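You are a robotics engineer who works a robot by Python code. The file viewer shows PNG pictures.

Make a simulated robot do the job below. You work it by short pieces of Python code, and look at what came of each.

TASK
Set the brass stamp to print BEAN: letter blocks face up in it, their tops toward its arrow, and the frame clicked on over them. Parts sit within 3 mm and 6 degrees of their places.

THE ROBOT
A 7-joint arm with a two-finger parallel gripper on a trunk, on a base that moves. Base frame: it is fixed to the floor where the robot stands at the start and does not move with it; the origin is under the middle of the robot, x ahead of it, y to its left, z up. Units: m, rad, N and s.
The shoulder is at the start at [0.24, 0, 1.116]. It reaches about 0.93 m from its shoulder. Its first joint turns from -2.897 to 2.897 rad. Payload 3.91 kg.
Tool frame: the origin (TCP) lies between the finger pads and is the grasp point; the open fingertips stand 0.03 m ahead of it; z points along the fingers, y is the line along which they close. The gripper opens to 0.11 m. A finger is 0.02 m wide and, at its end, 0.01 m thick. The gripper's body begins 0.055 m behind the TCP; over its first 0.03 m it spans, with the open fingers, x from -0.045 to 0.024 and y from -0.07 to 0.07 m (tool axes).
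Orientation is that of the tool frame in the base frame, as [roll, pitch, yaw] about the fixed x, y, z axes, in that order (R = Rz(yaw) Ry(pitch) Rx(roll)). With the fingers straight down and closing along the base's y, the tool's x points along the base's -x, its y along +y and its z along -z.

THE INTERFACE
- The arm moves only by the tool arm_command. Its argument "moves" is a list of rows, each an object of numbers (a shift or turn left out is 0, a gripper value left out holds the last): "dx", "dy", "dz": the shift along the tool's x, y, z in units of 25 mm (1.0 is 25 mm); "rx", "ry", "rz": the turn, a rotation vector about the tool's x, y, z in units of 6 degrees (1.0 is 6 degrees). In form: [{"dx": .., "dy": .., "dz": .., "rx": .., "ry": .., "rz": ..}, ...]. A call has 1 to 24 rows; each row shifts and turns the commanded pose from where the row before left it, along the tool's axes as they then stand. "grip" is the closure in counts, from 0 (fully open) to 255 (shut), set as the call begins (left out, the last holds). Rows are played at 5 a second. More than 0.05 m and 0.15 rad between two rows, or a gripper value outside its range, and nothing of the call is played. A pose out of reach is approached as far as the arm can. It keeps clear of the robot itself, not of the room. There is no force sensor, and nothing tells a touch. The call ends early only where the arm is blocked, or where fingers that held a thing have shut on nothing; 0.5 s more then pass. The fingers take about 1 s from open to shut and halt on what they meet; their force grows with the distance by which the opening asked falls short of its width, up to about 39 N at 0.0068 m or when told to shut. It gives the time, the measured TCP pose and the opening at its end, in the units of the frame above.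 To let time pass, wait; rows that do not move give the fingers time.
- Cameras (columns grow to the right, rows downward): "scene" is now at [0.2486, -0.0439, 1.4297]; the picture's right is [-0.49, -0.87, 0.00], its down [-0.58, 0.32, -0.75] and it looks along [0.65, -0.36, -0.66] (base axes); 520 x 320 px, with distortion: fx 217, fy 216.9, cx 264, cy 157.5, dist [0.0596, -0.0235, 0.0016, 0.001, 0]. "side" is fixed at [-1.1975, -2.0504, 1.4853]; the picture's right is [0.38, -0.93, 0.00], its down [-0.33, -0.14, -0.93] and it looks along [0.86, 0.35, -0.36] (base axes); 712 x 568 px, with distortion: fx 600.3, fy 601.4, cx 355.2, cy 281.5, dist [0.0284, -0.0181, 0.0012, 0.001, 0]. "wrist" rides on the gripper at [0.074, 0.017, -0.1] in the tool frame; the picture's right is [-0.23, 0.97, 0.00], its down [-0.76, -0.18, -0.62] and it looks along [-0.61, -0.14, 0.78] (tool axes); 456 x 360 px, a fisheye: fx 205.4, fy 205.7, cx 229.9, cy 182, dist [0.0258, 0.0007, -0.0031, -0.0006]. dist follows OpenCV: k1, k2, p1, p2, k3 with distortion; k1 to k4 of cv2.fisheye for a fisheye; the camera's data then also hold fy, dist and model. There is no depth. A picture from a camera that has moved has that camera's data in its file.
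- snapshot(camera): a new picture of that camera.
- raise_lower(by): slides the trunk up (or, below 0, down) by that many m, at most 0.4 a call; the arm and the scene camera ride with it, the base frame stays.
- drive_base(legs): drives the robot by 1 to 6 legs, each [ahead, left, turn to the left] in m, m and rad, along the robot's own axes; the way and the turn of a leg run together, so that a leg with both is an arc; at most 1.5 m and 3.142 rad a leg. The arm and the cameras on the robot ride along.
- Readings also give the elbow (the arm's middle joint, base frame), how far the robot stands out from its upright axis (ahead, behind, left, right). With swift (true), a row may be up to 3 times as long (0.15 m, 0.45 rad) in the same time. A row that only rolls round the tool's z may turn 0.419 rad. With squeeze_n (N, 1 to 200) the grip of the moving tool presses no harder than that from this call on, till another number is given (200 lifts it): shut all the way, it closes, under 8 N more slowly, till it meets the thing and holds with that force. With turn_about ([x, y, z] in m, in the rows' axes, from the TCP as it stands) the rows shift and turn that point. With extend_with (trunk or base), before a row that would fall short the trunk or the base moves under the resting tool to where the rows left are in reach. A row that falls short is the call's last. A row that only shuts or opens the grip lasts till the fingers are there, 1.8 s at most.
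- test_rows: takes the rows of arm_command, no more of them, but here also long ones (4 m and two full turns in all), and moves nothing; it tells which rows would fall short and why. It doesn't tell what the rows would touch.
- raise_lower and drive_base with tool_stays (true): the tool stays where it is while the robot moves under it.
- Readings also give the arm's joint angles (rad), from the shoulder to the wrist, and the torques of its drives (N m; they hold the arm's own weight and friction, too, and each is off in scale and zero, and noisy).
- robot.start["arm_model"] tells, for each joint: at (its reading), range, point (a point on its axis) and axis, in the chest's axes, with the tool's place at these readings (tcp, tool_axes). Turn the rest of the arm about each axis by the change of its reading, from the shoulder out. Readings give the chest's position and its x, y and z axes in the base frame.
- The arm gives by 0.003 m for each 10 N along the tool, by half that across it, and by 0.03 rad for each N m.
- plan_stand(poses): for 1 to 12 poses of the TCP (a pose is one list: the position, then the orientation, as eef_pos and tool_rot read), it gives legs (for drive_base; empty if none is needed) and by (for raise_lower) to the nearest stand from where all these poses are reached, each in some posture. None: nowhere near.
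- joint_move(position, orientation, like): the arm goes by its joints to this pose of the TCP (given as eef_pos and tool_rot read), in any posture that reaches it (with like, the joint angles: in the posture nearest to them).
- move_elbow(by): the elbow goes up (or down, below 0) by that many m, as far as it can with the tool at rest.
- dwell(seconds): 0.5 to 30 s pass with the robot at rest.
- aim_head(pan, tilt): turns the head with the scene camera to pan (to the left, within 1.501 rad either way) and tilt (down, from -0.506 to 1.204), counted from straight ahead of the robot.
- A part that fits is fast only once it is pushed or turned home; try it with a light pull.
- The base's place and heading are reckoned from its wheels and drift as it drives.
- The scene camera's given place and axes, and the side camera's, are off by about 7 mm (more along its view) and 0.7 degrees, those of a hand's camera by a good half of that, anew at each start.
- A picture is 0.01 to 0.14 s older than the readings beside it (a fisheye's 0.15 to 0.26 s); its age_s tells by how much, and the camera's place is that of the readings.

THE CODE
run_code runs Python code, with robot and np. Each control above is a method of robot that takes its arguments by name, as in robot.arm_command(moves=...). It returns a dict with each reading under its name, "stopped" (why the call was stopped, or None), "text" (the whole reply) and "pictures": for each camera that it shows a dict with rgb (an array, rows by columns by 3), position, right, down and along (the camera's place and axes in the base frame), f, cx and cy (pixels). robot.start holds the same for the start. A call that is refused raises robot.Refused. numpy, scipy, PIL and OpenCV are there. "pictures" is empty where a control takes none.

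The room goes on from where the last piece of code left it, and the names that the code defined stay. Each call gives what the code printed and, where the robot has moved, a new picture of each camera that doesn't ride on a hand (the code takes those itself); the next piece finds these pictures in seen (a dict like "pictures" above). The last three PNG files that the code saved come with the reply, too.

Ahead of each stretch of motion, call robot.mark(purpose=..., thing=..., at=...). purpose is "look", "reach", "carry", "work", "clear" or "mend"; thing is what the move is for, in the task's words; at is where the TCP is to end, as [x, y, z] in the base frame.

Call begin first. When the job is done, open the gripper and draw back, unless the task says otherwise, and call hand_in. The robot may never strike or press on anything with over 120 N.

Request:
begin()

```text
The code runs in /workdir/runs/start0.
time_s: 0.0
eef_pos: [0.4189, -0.3444, 1.1891]
tool_rot: [-3.141, 0.001, 3.141]
width: 0.1099
joint angles: [0.014, 1.976, 1.079, 1.895, 1.007, 1.861, 1.045]
joint torques: [-0.34, 14.19, -6.39, -5.31, -0.09, -0.15, -0.05]
elbow: [0.5643, -0.0337, 1.2747]
trunk travel left (down, up): [-0.631, 0.051]
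robot x, y, heading: [-0.004, -0.002, -0.0]
stands out: [0.64, 0.34, 0.34, 0.414]
chest position: [0.1405, -0.0007, 1.1159]
chest axes: [[1.0, 0.0, 0.0], [0.0, 1.0, 0.0], [0.0, 0.0, 1.0]]
head pan, tilt: [-0.51, 0.726]
at 0 s; pictures: scene, side
```

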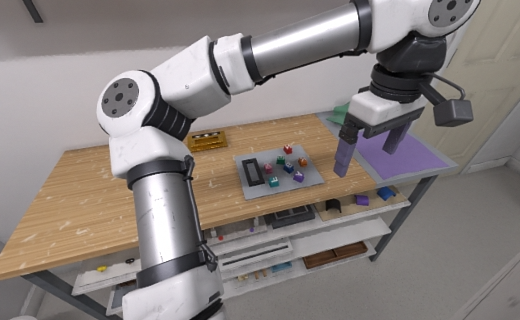

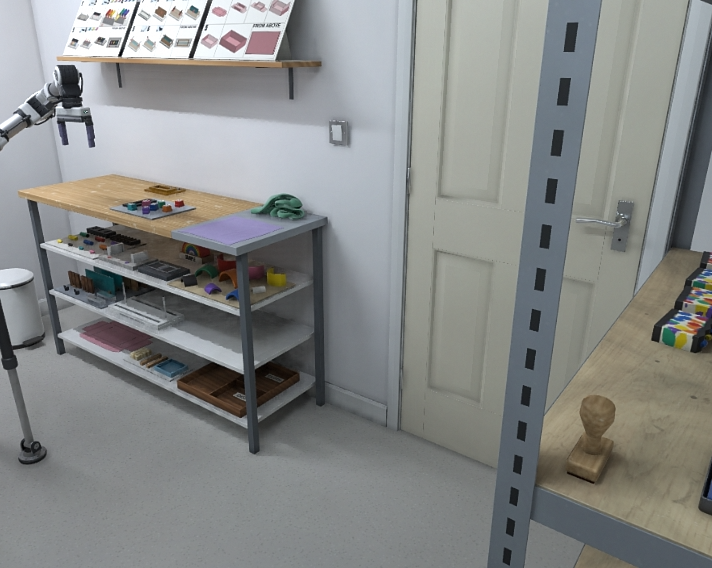

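```python
from PIL import Image
import cv2
print(robot.start.keys())
print({k:v for k,v in robot.start.items() if k not in('pictures',)})
P={c:robot.snapshot(camera=c) for c in ['scene','side','wrist']}
for c in P:
    p=P[c]['pictures'][c]; print(c,{k:v for k,v in p.items() if k!='rgb'})
def crop(p,box,s,name):
    im=Image.fromarray(p['rgb']).crop(box); im=im.resize((int(im.width*s),int(im.height*s)),Image.BICUBIC); im.save(name)
sc0=P['scene']['pictures']['scene']; si0=P['side']['pictures']['side']; w0=P['wrist']['pictures']['wrist']
crop(sc0,(170,110,350,220),6,'a.png')
crop(si0,(40,0,340,260),4,'b.png')
crop(w0,(0,0,456,360),2,'c.png')
```

```text
dict_keys(['stopped', 'text', 'time_s', 'eef_pos', 'tool_rot', 'width', 'joint angles', 'joint torques', 'elbow', 'trunk travel left (down, up)', 'robot x, y, heading', 'stands out', 'chest position', 'chest axes', 'head pan, tilt', 'pictures', 'arm_model'])
{'stopped': None, 'text': 'time_s: 0.0\neef_pos: [0.4189, -0.3444, 1.1891]\ntool_rot: [-3.141, 0.001, 3.141]\nwidth: 0.1099\njoint angles: [0.014, 1.976, 1.079, 1.895, 1.007, 1.861, 1.045]\njoint torques: [-0.34, 14.19, -6.39, -5.31, -0.09, -0.15, -0.05]\nelbow: [0.5643, -0.0337, 1.2747]\ntrunk travel left (down, up): [-0.631, 0.051]\nrobot x, y, heading: [-0.004, -0.002, -0.0]\nstands out: [0.64, 0.34, 0.34, 0.414]\nchest position: [0.1405, -0.0007, 1.1159]\nchest axes: [[1.0, 0.0, 0.0], [0.0, 1.0, 0.0], [0.0, 0.0, 1.0]]\nhead pan, tilt: [-0.51, 0.726]', 'time_s': 0.0, 'eef_pos': [0.4189, -0.3444, 1.1891], 'tool_rot': [-3.141, 0.001, 3.141], 'width': 0.1099, 'joint angles': [0.014, 1.976, 1.079, 1.895, 1.007, 1.861, 1.045], 'joint torques': [-0.34, 14.19, -6.39, -5.31, -0.09, -0.15, -0.05], 'elbow': [0.5643, -0.0337, 1.2747], 'trunk travel left (down, up)': [-0.631,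 0.051], 'robot x, y, heading': [-0.004, -0.002, -0.0], 'stands out': [0.64, 0.34, 0.34, 0.414], 'chest position': [0.1405, -0.0007, 1.1159], 'chest axes': [[1.0, 0.0, 0.0], [0.0, 1.0, 0.0], [0.0, 0.0, 1.0]], 'head pan, tilt': [-0.51, 0.726], 'arm_model': {'at': [0.01361, 1.97536, 1.07774, 1.89613, 1.00671, 1.86087, 1.04493], 'range': [[-2.86234, 2.86234], [-1.15192, 2.16421], [-2.56563, 2.56563], [0.03491, 2.56563], [-2.86234, 2.86234], [-2.00713, 2.00713], [-3.00197, 3.00197]], 'point': [[0.1, 0.0, 0.1], [0.1, 0.0, 0.0], [0.1993, -0.0013, 0.0425], [0.4239, -0.0355, 0.1571], [0.3969, -0.1412, 0.2081], [0.279, -0.344, 0.2783], [0.279, -0.344, 0.2083]], 'axis': [[0.0, 0.0, -1.0], [-0.0136, -0.9999, 0.0], [0.9192, -0.0125, 0.3936], [0.3403, -0.4779, -0.8098], [-0.4816, -0.8283, 0.2865], [0.8645, -0.5027, -0.0003], [-0.0005, -0.0003, -1.0]], 'slides': [False, False, False, False, False, False, False], 'tcp': [0.2789, -0.344, 0.0733], 'tool_axes': [[-1.0, 0.0008, 0.0005], [0.0008, 1.0, -0.0003], [-0.0005, -0.0003, -1.0]]}}
scene {'position': array([ 0.2486, -0.0439,  1.4297]), 'right': array([-0.4872, -0.8733,  0.    ]), 'down': array([-0.5798,  0.3235, -0.7478]), 'along': array([ 0.6531, -0.3644, -0.6639]), 'f': 217.0, 'cx': 264.0, 'cy': 157.5, 'fy': 216.9, 'dist': array([ 0.0596, -0.0235,  0.0016,  0.001 ,  0.    ]), 'model': 'radial', 'age_s': 0.039}
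side {'position': array([-1.1975, -2.0504,  1.4853]), 'right': array([ 0.3791, -0.9254,  0.    ]), 'down': array([-0.331 , -0.1356, -0.9338]), 'along': array([ 0.8641,  0.354 , -0.3577]), 'f': 600.3, 'cx': 355.2, 'cy': 281.5, 'fy': 601.4, 'dist': array([ 0.0284, -0.0181,  0.0012,  0.001 ,  0.    ]), 'model': 'radial', 'age_s': 0.044}
wrist {'position': array([ 0.3453, -0.3266,  1.2896]), 'right': array([ 2.275e-01,  9.738e-01, -8.000e-04]), 'down': array([ 0.7614, -0.1773,  0.6236]), 'along': array([ 0.6071, -0.1424, -0.7817]), 'f': 205.4, 'cx': 229.9, 'cy': 182.0, 'fy': 205.7, 'dist': array([ 0.0258,  0.0007, -0.0031, -0.0006]), 'model': 'fisheye', 'age_s': 0.187}
at 0 s; pictures: a.png, b.png, c.png
```

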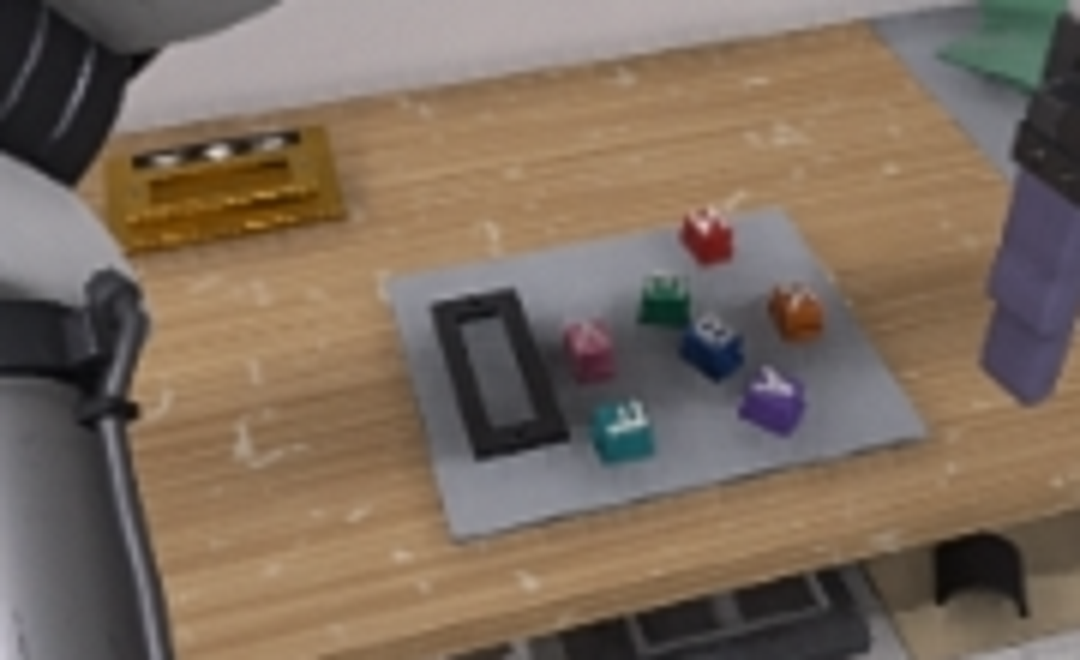

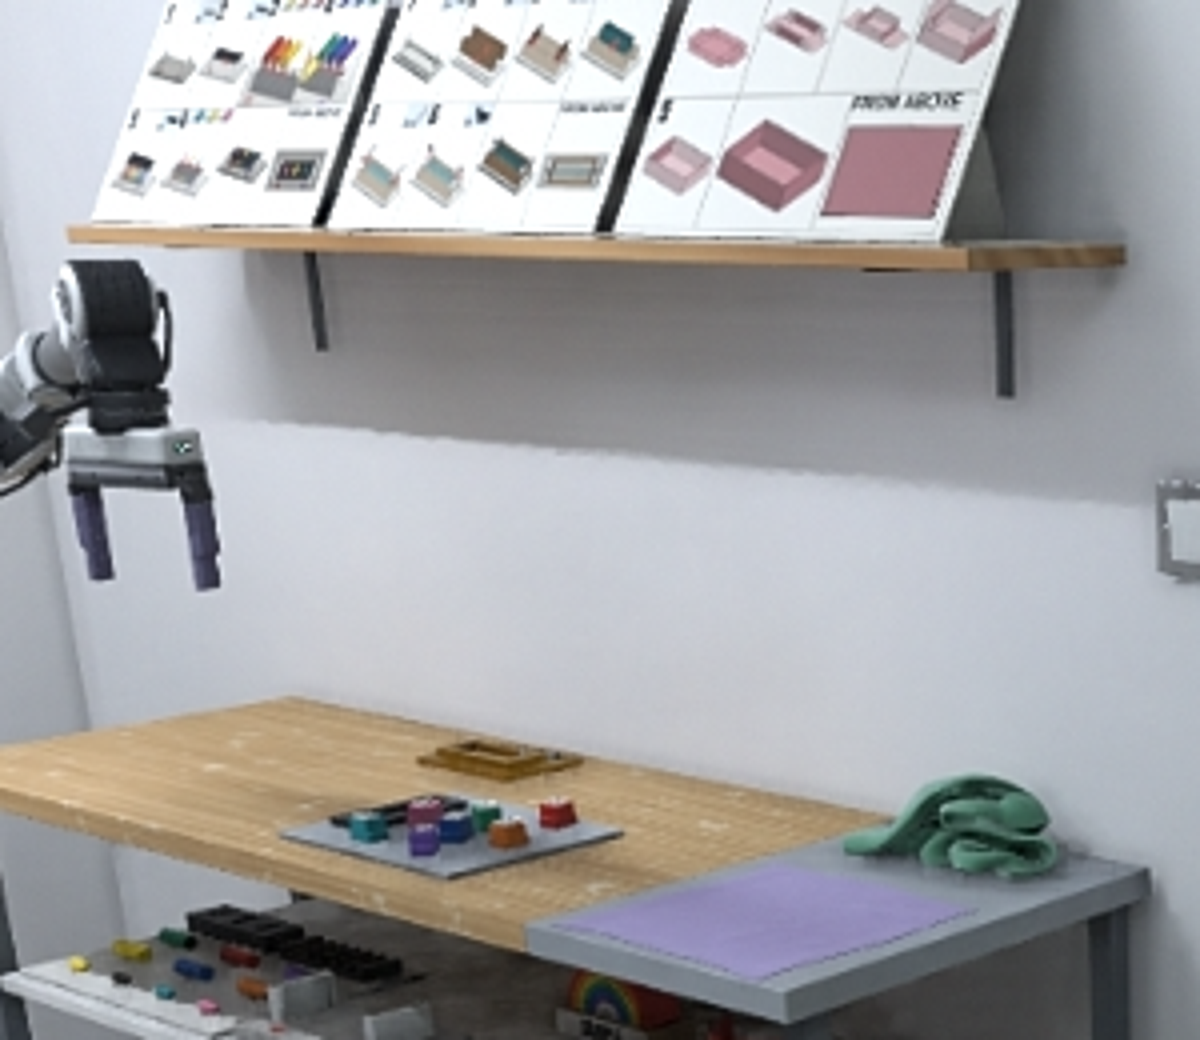

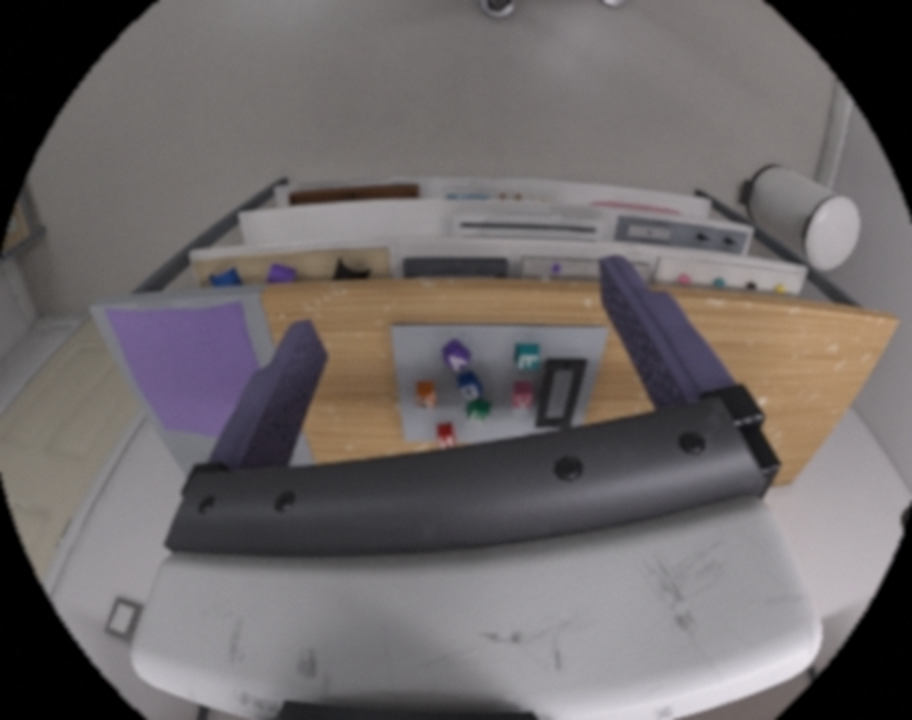

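```python
from scipy.spatial.transform import Rotation as Rot
from scipy.optimize import least_squares
def Kof(p): return np.array([[p['f'],0,p['cx']],[0,p['fy'],p['cy']],[0,0,1.]])
def Rc(p):
    R=np.array([p['right'],p['down'],p['along']]).T
    u,s,vt=np.linalg.svd(R); return u@vt
def rays(p,uv):
    uv=np.array(uv,float).reshape(-1,1,2)
    if p['model']=='fisheye': n=cv2.fisheye.undistortPoints(uv,Kof(p),np.array(p['dist'],float))
    else: n=cv2.undistortPoints(uv,Kof(p),np.array(p['dist'],float))
    n=n.reshape(-1,2); d=np.c_[n,np.ones(len(n))]@Rc(p).T
    return d/np.linalg.norm(d,axis=1)[:,None]
def proj(p,X):
    X=np.array(X,float).reshape(-1,3); c=(X-p['position'])@Rc(p)
    if p['model']=='fisheye':
        r=np.hypot(c[:,0],c[:,1]); th=np.arctan2(r,c[:,2]); k=p['dist']
        td=th*(1+k[0]*th**2+k[1]*th**4+k[2]*th**6+k[3]*th**8); s=td/np.maximum(r,1e-12)
        return np.c_[p['f']*c[:,0]*s+p['cx'],p['fy']*c[:,1]*s+p['cy']]
    x=c[:,0]/c[:,2];y=c[:,1]/c[:,2];k1,k2,p1,p2,k3=p['dist'];r2=x*x+y*y;q=1+k1*r2+k2*r2**2+k3*r2**3
    return np.c_[p['f']*(x*q+2*p1*x*y+p2*(r2+2*x*x))+p['cx'],p['fy']*(y*q+p1*(r2+2*y*y)+2*p2*x*y)+p['cy']]
def onz(p,uv,z):
    d=rays(p,uv); t=(z-p['position'][2])/d[:,2]; return p['position']+d*t[:,None]
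def tri(obs):
    A=np.zeros((3,3));b=np.zeros(3)
    for p,uv in obs:
        d=rays(p,[uv])[0];M=np.eye(3)-np.outer(d,d);A+=M;b+=M@p['position']
    X=np.linalg.solve(A,b)
    return X,[np.round(proj(p,X)[0]-uv,1) for p,uv in obs]
np.set_printoptions(precision=4,suppress=True,linewidth=150)
A=lambda x,y:np.array([170+(x+.5)/6-.5,110+(y+.5)/6-.5])
B=lambda x,y:np.array([40+(x+.5)/4-.5,(y+.5)/4-.5])
C=lambda x,y:np.array([(x+.5)/2-.5,(y+.5)/2-.5])
pts={'matFL':(A(455,540),B(281,834),C(607,326)),'matFR':(A(928,436),B(447,877),C(391,325)),'matBR':(A(783,207),B(624,831),C(404,441)),
'red':(A(707,220),B(557,803),C(446,440)),'teal':(A(624,417),B(369,815),C(528,361)),'purple':(A(773,385),B(425,827),C(457,362)),'orange':(A(796,297),B(509,822),C(426,401))}
for k,(a,b,c) in pts.items(): print(k,*tri([(sc0,a),(si0,b),(w0,c)]), tri([(sc0,a),(w0,c)])[0])
print('stamp',tri([(sc0,A(222,185)),(si0,B(500,752))]))
print('tableFR',tri([(sc0,np.array([458,165])),(si0,B(785,992)),(w0,C(93,305))]))
```

```text
matFL [ 0.6493 -0.2054  0.8786] [array([ 1.4, -1.6]), array([-0.6,  1.3]), array([2. , 0.6])] [ 0.6613 -0.2047  0.8577]
matFR [ 0.5866 -0.4678  0.8781] [array([ 0.3, -1.3]), array([-0.6,  0.8]), array([ 0.4, -0.2])] [ 0.5921 -0.4731  0.8654]
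matBR [ 0.7942 -0.52    0.879 ] [array([ 0.3, -0.8]), array([-0.7,  1.2]), array([0.2, 0.8])] [ 0.7996 -0.5235  0.8702]
red [ 0.7816 -0.4484  0.9035] [array([ 0.6, -0.7]), array([-0.8,  1.4]), array([0.5, 1.6])] [ 0.7902 -0.4525  0.891 ]
teal [ 0.6595 -0.3133  0.9061] [array([ 1.1, -1.5]), array([-0.7,  1.3]), array([1.4, 0.8])] [ 0.6701 -0.3159  0.8884]
purple [ 0.6409 -0.3982  0.9061] [array([ 0.7, -1.5]), array([-0.9,  1.3]), array([0.7, 0.7])] [ 0.6482 -0.402   0.8916]
orange [ 0.6967 -0.4546  0.9035] [array([ 0.3, -1.3]), array([-1. ,  1.4]), array([0.1, 0.8])] [ 0.7002 -0.4566  0.8949]
stamp (array([ 1.0046, -0.1923,  0.8886]), [array([ 0.1, -2.5]), array([-1.2,  1.9])])
tableFR (array([ 0.4287, -0.9472,  0.8654]), [array([-2.6, -0.3]), array([-1. ,  1.4]), array([-2.4,  0.8])])
at 0 s; pictures: none, as the robot has not moved
```

```python
def ortho(p,c,z,half,res,ang=0.,interp=cv2.INTER_CUBIC):
    # top view: picture up = direction ang (0: +x), right = ang-90deg
    hw,hh=half if hasattr(half,'__len__') else (half,half)
    nw,nh=int(round(2*hw/res)),int(round(2*hh/res))
    up=np.array([np.cos(ang),np.sin(ang)]);rt=np.array([np.sin(ang),-np.cos(ang)])
    u,v=np.meshgrid((np.arange(nw)-nw/2)*res,-(np.arange(nh)-nh/2)*res)
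    XY=np.array(c[:2])+u[...,None]*rt+v[...,None]*up
    X=np.dstack([XY,np.full(u.shape,z)]).reshape(-1,3)
    uv=proj(p,X).reshape(nh,nw,2).astype(np.float32)
    return cv2.remap(p['rgb'],uv[...,0],uv[...,1],interp)
TA=np.radians(-13.4)
o1=ortho(sc0,(0.82,-0.3),0.89,(0.25,0.28),0.0006,TA);o2=ortho(w0,(0.82,-0.3),0.89,(0.25,0.28),0.0006,TA)
Image.fromarray(np.hstack([o1,o2])).save('a.png')
s2=robot.snapshot(camera='scene')['pictures']['scene'];print(np.abs(s2['rgb'].astype(int)-sc0['rgb']).mean())
print(onz(sc0,[A(455,540),A(928,436),A(783,207),A(385,280),A(125,252),A(347,215),A(328,125),[0,277],[458,165]],0.87))
poses=[[1.01,-0.19,0.92,np.pi,0,np.pi+TA+np.pi/2],[1.01,-0.19,1.0,np.pi,0,np.pi+TA-np.pi/2],[0.64,-0.4,0.92,np.pi,0,np.pi],[0.79,-0.45,0.92,np.pi,0,np.pi]]
print(robot.plan_stand(poses=poses))
```

```text
0.824443108974359
[[ 0.6519 -0.2012  0.87  ]
 [ 0.5872 -0.469   0.87  ]
 [ 0.7995 -0.5234  0.87  ]
 [ 0.8632 -0.2514  0.87  ]
 [ 0.9733 -0.1123  0.87  ]
 [ 0.9388 -0.2556  0.87  ]
 [ 1.0474 -0.2842  0.87  ]
 [ 0.734   0.3977  0.87  ]
 [ 0.422  -0.9459  0.87  ]]
{'stopped': None, 'text': 'legs: [[0.225, -0.075, 0.0]]\nby: 0.0', 'legs': [[0.225, -0.075, 0.0]], 'by': 0.0, 'pictures': {}}
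at 0 s; pictures: scene, side, a.png
```

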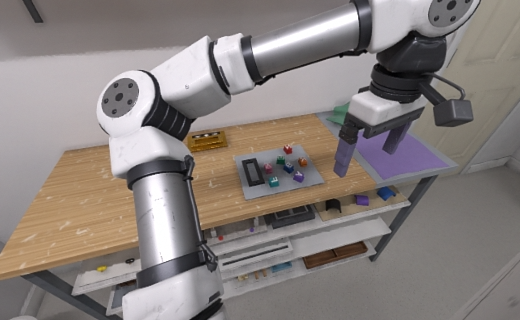

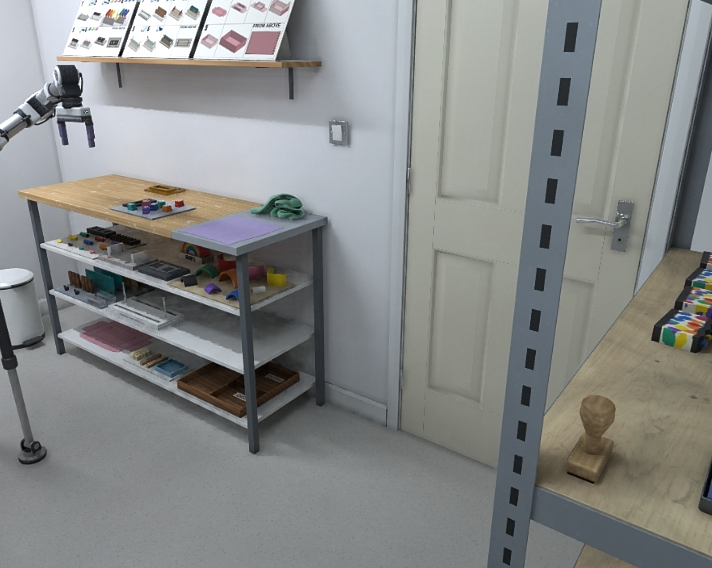

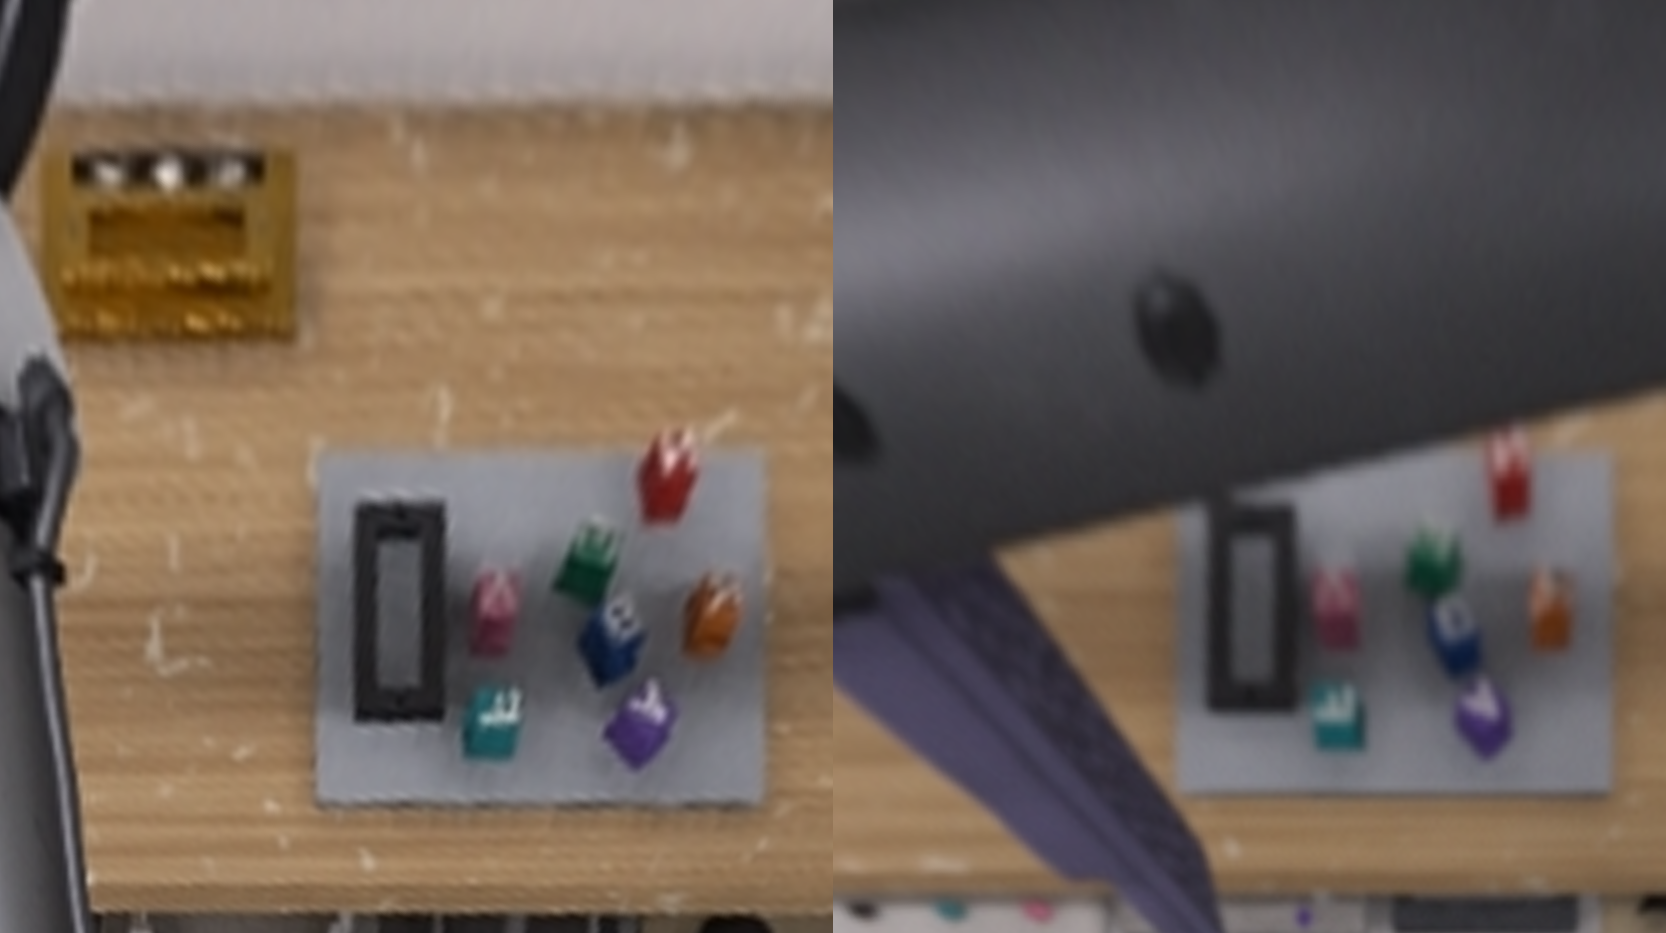

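```python
TA=np.radians(-13.2); nn=np.array([np.cos(TA),np.sin(TA),0]); ll=np.array([-np.sin(TA),np.cos(TA),0])
X,r=tri([(sc0,np.array([40,22])),(si0,np.array([120,87]))]);print(X,r,X@nn,X@ll)
for uv in ([328,407],[385,427],[252,451],[320,403],[60,353]):
    X=onz(si0,[uv],0)[0];print(uv,X,X@nn,X@ll)
am=robot.start['arm_model']; Q0=np.array(am['at']);RG=np.array(am['range']);PT=np.array(am['point']);AX=np.array(am['axis']);AX/=np.linalg.norm(AX,axis=1)[:,None]
def fk(q):
    R=np.eye(3);t=np.zeros(3);ps=[]
    for i in range(7):
        ps.append(R@PT[i]+t)
        Ri=Rot.from_rotvec(AX[i]*(q[i]-Q0[i])).as_matrix(); ti=PT[i]-Ri@PT[i]
        t=R@ti+t;R=R@Ri
    return R@np.array(am['tcp'])+t,R@np.array(am['tool_axes']).T,np.array(ps)
def Rdown(az): return np.array([[np.cos(az),np.sin(az),0],[np.sin(az),-np.cos(az),0],[0,0,-1.]]).T
def ik(p,R,q0):
    def f(q):
        a,b,_=fk(q);return np.r_[(a-p)*10,Rot.from_matrix(b@R.T).as_rotvec()*3,0.01*(q-q0)]
    s=least_squares(f,np.clip(q0,RG[:,0]+1e-3,RG[:,1]-1e-3),bounds=(RG[:,0],RG[:,1]));return s.x,np.linalg.norm(s.fun[:6])
for bn,bl in [(0.21,0.0),(0.21,0.06),(0.21,-0.06)]:
    q=Q0.copy();print(bn,bl)
    for n_,l_,z,az in [(0.77,-0.23,0.91,220),(1.02,0.0,0.92,270),(0.71,-0.16,0.91,200),(0.87,-0.27,0.91,270),(1.02,0.07,0.98,270)]:
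        q,e=ik(np.array([n_-bn-0.1405,l_-bl,z-1.116]),Rdown(np.radians(az)),q);print(np.round(q,2),round(e,4),fk(q)[2][3]+[0.14+bn,bl,1.116])
```

```text
[1.1866 0.1512 1.3092] [array([-2. , -4.9]), array([-0.1,  2.5])] 1.1207087900425754 0.41814276390832805
[328, 407] [ 0.8952 -1.0615  0.    ] 1.1139173998406184 -0.8290178013659387
[385, 427] [ 0.8482 -1.3485  0.    ] 1.1336888978302082 -1.119228975756517
[252, 451] [ 0.4944 -0.9133  0.    ] 0.6898829377541075 -0.776296657172191
[320, 403] [ 0.9111 -1.0143  0.    ] 1.1186743211335404 -0.7794807104611496
[60, 353] [0.8329 0.4604 0.    ] 0.7057584819797443 0.6383928993756557
0.21 0.0
[-0.47  1.64  1.61  2.19  1.54  1.5   0.73] 0.0001 [0.7866 0.1304 1.1399]
[-0.76  1.64  1.62  1.52  1.5   1.53  0.81] 0.0 [0.7345 0.2223 1.1381]
[-0.68  1.63  1.6   2.47  1.55  1.51  1.01] 0.0 [0.7516 0.1985 1.1376]
[-0.33  1.63  1.62  1.82  1.53  1.51  0.09] 0.0 [0.8012 0.0847 1.1347]
[-0.87  1.68  1.51  1.49  1.47  1.64  0.95] 0.0 [0.7074 0.2507 1.1573]
0.21 0.06
[-0.29  1.64  1.61  2.06  1.53  1.5   0.68] 0.0 [0.8043 0.1293 1.1384]
[-0.65  1.64  1.62  1.51  1.5   1.53  0.71] 0.0 [0.7576 0.2491 1.1384]
[-0.47  1.63  1.6   2.36  1.55  1.51  0.91] 0.0 [0.7858 0.1928 1.1377]
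[-0.17  1.63  1.62  1.68  1.52  1.51  0.07] 0.0 [0.8103 0.0864 1.1338]
[-0.78  1.68  1.51  1.51  1.46  1.64  0.83] 0.0 [0.73   0.2851 1.158 ]
0.21 -0.06
[-0.65  1.64  1.61  2.29  1.54  1.5   0.81] 0.0001 [0.7565 0.1305 1.1409]
[-0.86  1.63  1.62  1.51  1.5   1.53  0.92] 0.0 [0.7114 0.1891 1.1372]
[-0.91  1.63  1.59  2.55  1.56  1.51  1.15] 0.0 [0.6997 0.2009 1.137 ]
[-0.5   1.63  1.61  1.93  1.53  1.51  0.15] 0.0001 [0.7828 0.0806 1.1348]
[-0.95  1.68  1.52  1.44  1.47  1.64  1.07] 0.0001 [0.6872 0.21   1.1566]
at 0 s; pictures: none, as the robot has not moved
```

```python
b=0.21*nn+0.04*ll
robot.mark(purpose='reach',thing='letter blocks',at=list(b+0.423*nn-0.342*ll+[0,0,1.189]))
r=robot.drive_base(legs=[[0.217,0.018,float(TA)]]);print(r['text'])
def snap(c):
    r=robot.snapshot(camera=c);p=r['pictures'][c];p['r']={k:v for k,v in r.items() if k!='pictures'};return p
w1=snap('wrist');sc1=snap('scene');si1=snap('side');print(w1['r'])
R1=r
o1=ortho(sc1,(0.82,-0.3),0.895,(0.25,0.28),0.0006,TA);o2=ortho(w1,(0.82,-0.3),0.895,(0.25,0.28),0.0006,TA)
Image.fromarray(np.hstack([o1,o2])).save('a.png');crop(w1,(0,0,456,360),2,'c.png')
```

```text
time_s: 2.0
eef_pos: [0.5485, -0.4403, 1.1894]
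tool_rot: [3.141, -0.002, 2.908]
width: 0.1099
joint angles: [0.014, 1.976, 1.079, 1.895, 1.007, 1.861, 1.045]
joint torques: [-0.2, 14.19, -6.74, -4.93, -0.05, -0.16, -0.08]
elbow: [0.7606, -0.1737, 1.2722]
trunk travel left (down, up): [-0.631, 0.051]
robot x, y, heading: [0.2191, -0.0096, -0.233]
stands out: [0.64, 0.34, 0.34, 0.414]
chest position: [0.3566, -0.0409, 1.1169]
chest axes: [[0.973, -0.2306, -0.0005], [0.2306, 0.973, -0.0001], [0.0006, 0.0, 1.0]]
head pan, tilt: [-0.51, 0.726]
{'stopped': None, 'text': 'taken', 'taken': ''}
at 2 s; pictures: scene, side, a.png, c.png
```

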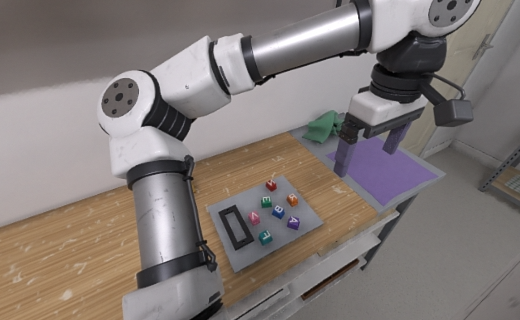

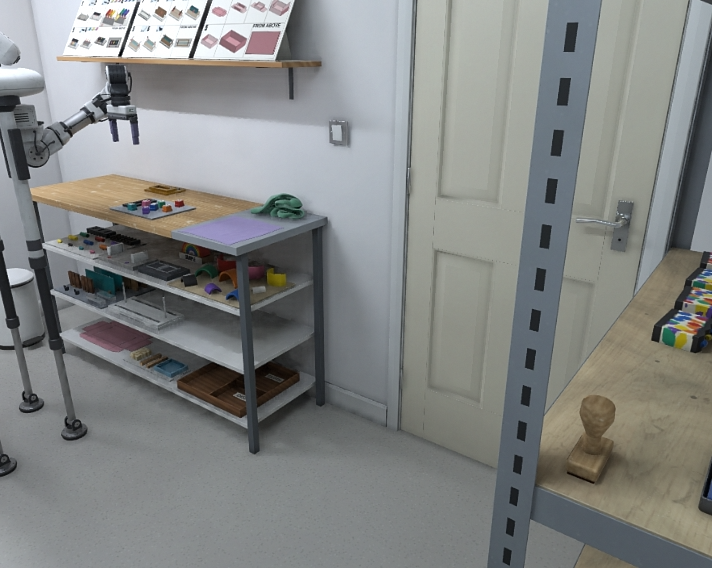

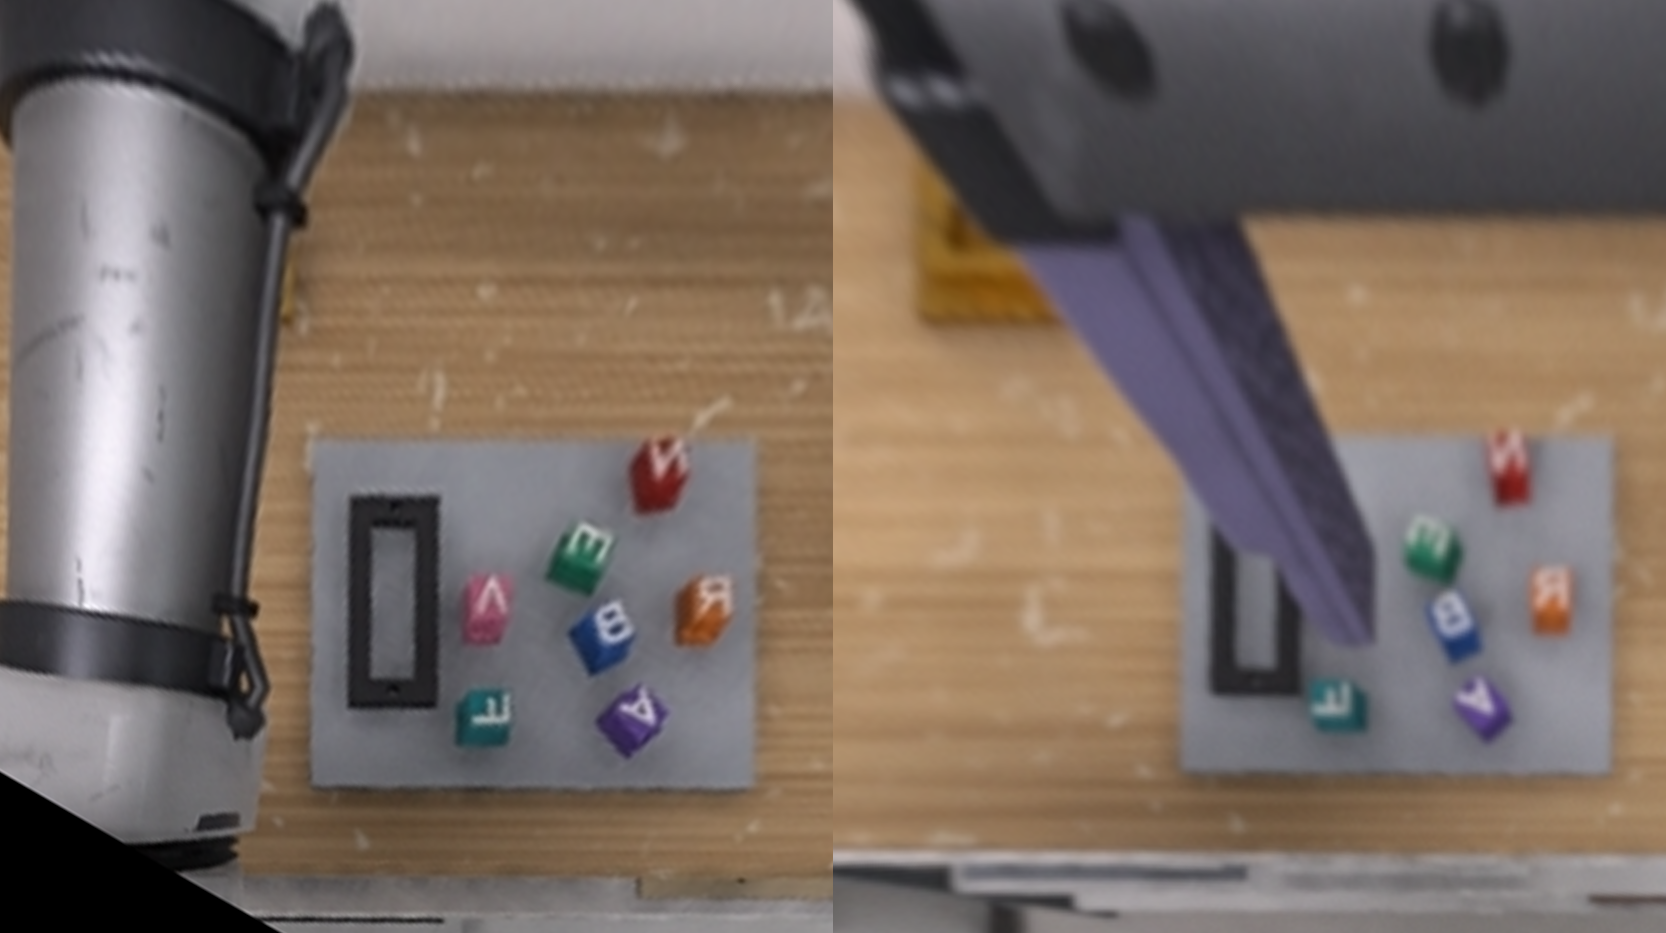

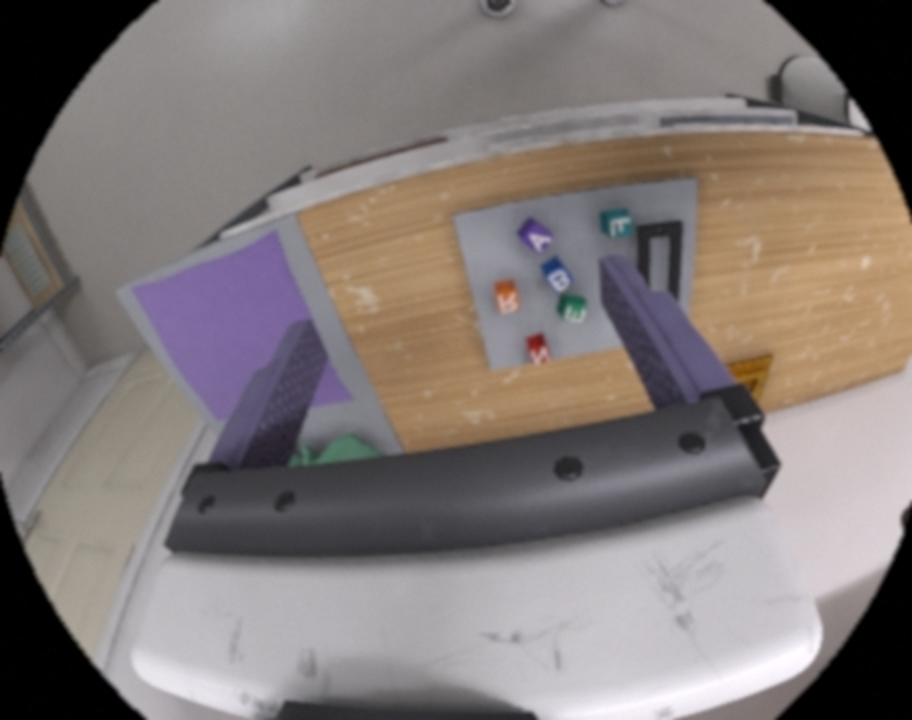

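```python
TB=np.array([nn,ll,[0,0,1.]]).T   # bench -> base
def W(n,l,z): return TB@np.array([n,l,z])
def Bn(X): return np.array(X)@TB
def RB(azdeg): return Rdown(np.radians(azdeg)+TA)
def meas(r): return np.array(r['eef_pos']),Rot.from_euler('xyz',r['tool_rot']).as_matrix()
cmd=list(meas(R1)); last=R1
def mkrows(poses,start=None):
    p,R=start or cmd;rows=[]
    for p2,R2 in poses:
        d=R.T@(p2-p)/0.025;w=Rot.from_matrix(R.T@R2).as_rotvec()/np.radians(6)
        rows.append(dict(zip(['dx','dy','dz','rx','ry','rz'],map(float,np.r_[d,w]))));p,R=p2,R2
    return rows
def azof(R): return np.degrees(np.arctan2(R[1,0],R[0,0])-TA)%360
def prof(N):
    v=np.minimum(1,np.minimum(np.arange(1,N+1),np.arange(N,0,-1))/2.0);return np.cumsum(v)/v.sum()
def line(p2,R2,step=0.04,rstep=0.14,start=None):
    p,R=start or cmd;w=Rot.from_matrix(R2@R.T).as_rotvec();L=np.linalg.norm(p2-p);a=np.linalg.norm(w)
    for N in range(1,60):
        s=prof(N);m=np.diff(np.r_[0,s]).max()
        if m*L<=step and m*a<=rstep:break
    return [(p+(p2-p)*t,Rot.from_rotvec(w*t).as_matrix()@R) for t in s]
def G(w): return int(round(255*(1-w/0.11)))
def play(poses,**kw):
    global cmd,last
    r=robot.arm_command(moves=mkrows(poses),**kw);cmd=list(poses[-1]);last=r
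    p,R=meas(r)
    print('t',r['time_s'],'stopped',r['stopped'],'bench',Bn(p),'az %.2f'%azof(R),'err mm',np.round(Bn(p-cmd[0])*1e3,2),'rot err deg',np.round(np.degrees(Bn(Rot.from_matrix(R@cmd[1].T).as_rotvec())),2),'w',r['width'])
    print(' q',r['joint angles'],'tq',r['joint torques'],'chest',r['chest position'],'elbow',Bn(r['elbow']))
    return r
V={}
def wsnap(name,n=3):
    import time
    time.sleep(0.3)
    ps=[snap('wrist') for i in range(n)];p=ps[-1]
    p['rgb']=np.round(np.mean([q['rgb'] for q in ps],0)).astype(np.uint8);p['read']={k:v for k,v in last.items() if k!='pictures'};V[name]=p;return p
w1['read']={k:v for k,v in R1.items() if k!='pictures'};V['w1']=w1
ps=line(W(0.785,-0.272,1.05),RB(241))
print(robot.test_rows(moves=mkrows(ps))['text'])
robot.mark(purpose='reach',thing='letter block N',at=list(W(0.867,-0.258,0.915)))
r=play(ps,grip=G(0.08));print(r['pictures'].keys())
w2=wsnap('w2');crop(w2,(0,0,456,360),2.5,'c.png')
Image.fromarray(ortho(w2,W(0.79,-0.19,0),0.90,(0.15,0.12),0.0003,TA)).save('a.png')
```

```text
every row is in reach
t 4.2 stopped None bench [ 0.7862 -0.2716  1.0506] az 241.08 err mm [1.2  0.35 0.6 ] rot err deg [ 0.   -0.24  0.08] w 0.0801
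 q [-0.243, 1.881, 1.422, 1.906, 1.232, 1.602, 0.38] tq [0.31, 16.81, -7.25, -4.22, -0.13, 0.0, -0.06] chest [0.3567, -0.041, 1.117] elbow [0.7963 0.0911 1.2308]
dict_keys([])
at 4 s; pictures: scene, side, c.png, a.png
```

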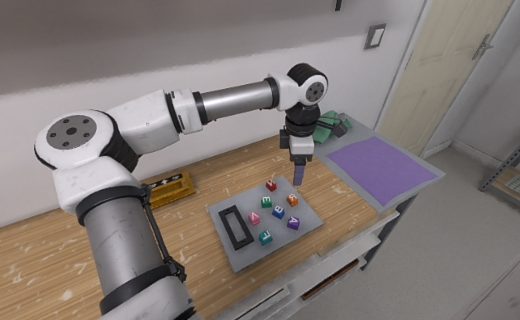

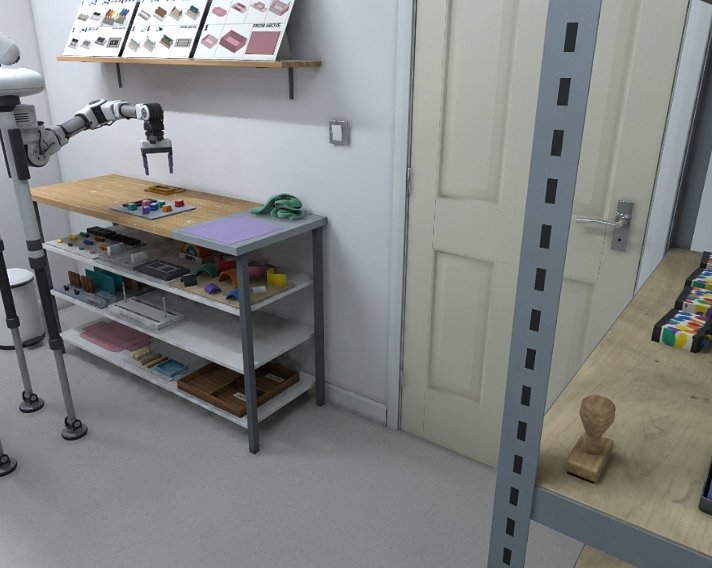

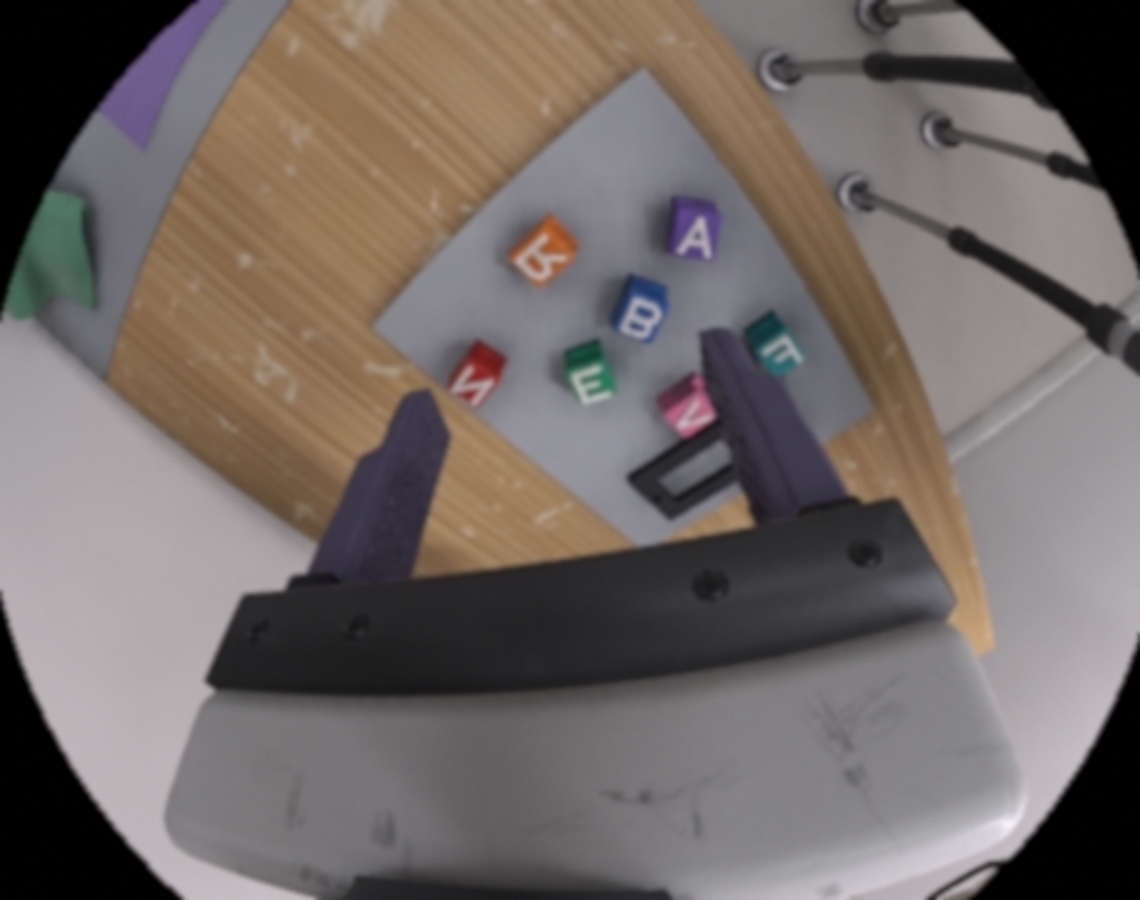

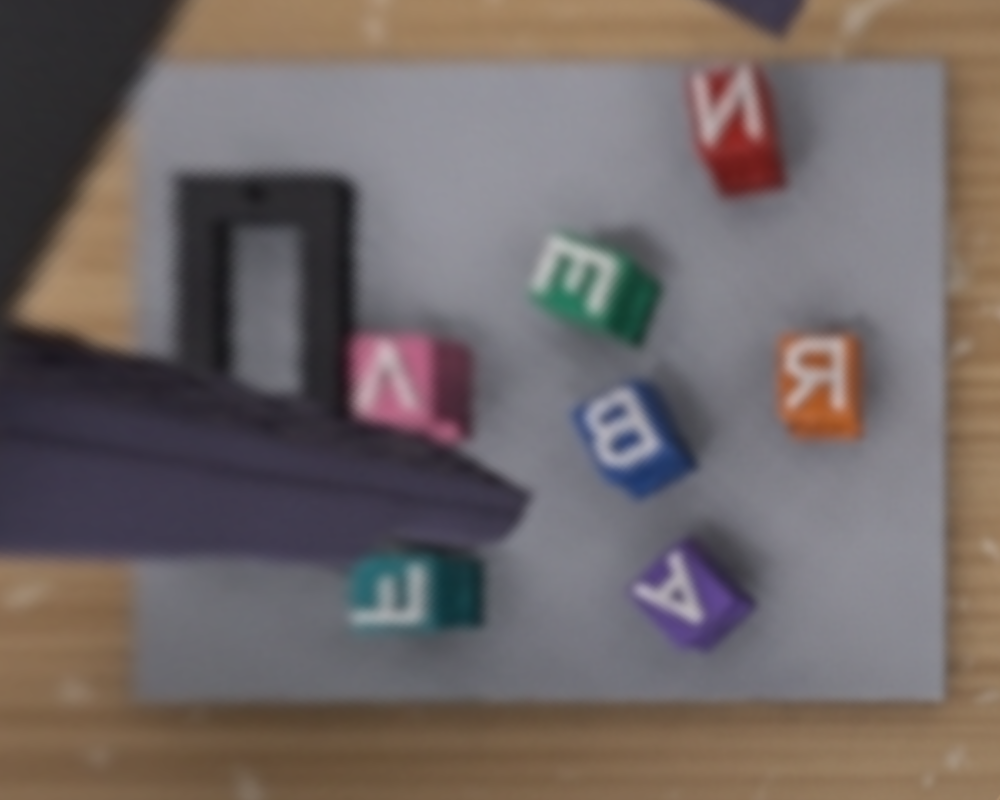

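```python
def avgsnap(c,n=4):
    ps=[snap(c) for i in range(n)];p=ps[-1];p['rgb']=np.round(np.mean([q['rgb'] for q in ps],0)).astype(np.uint8);return p
sc2=avgsnap('scene')
Image.fromarray(np.hstack([ortho(p,W(1.01,0.04,0),0.88,(0.1,0.08),0.00025,TA,cv2.INTER_LANCZOS4) for p in (sc0,sc2)])).save('a.png')
for z in (0.905,):
    Image.fromarray(np.hstack([ortho(p,W(0.79,-0.21,0),z,(0.12,0.12),0.0003,TA,cv2.INTER_LANCZOS4) for p in (w1,w2)])).save('b.png')
for p in (w1,w2):
    t,R=meas(p['read']);print(R.T@(p['position']-t),(R.T@Rc(p)).T.ravel())
crop(avgsnap('side'),(100,170,210,225),12,'c.png')
```

```text
[ 0.0734  0.0191 -0.1004] [-0.2274  0.9738  0.0009 -0.7606 -0.177  -0.6246 -0.6081 -0.1428  0.7809]
[ 0.0746  0.0178 -0.0998] [-0.2256  0.9742  0.0005 -0.7627 -0.1763 -0.6223 -0.6062 -0.1407  0.7828]
at 4 s; pictures: a.png, b.png, c.png
```

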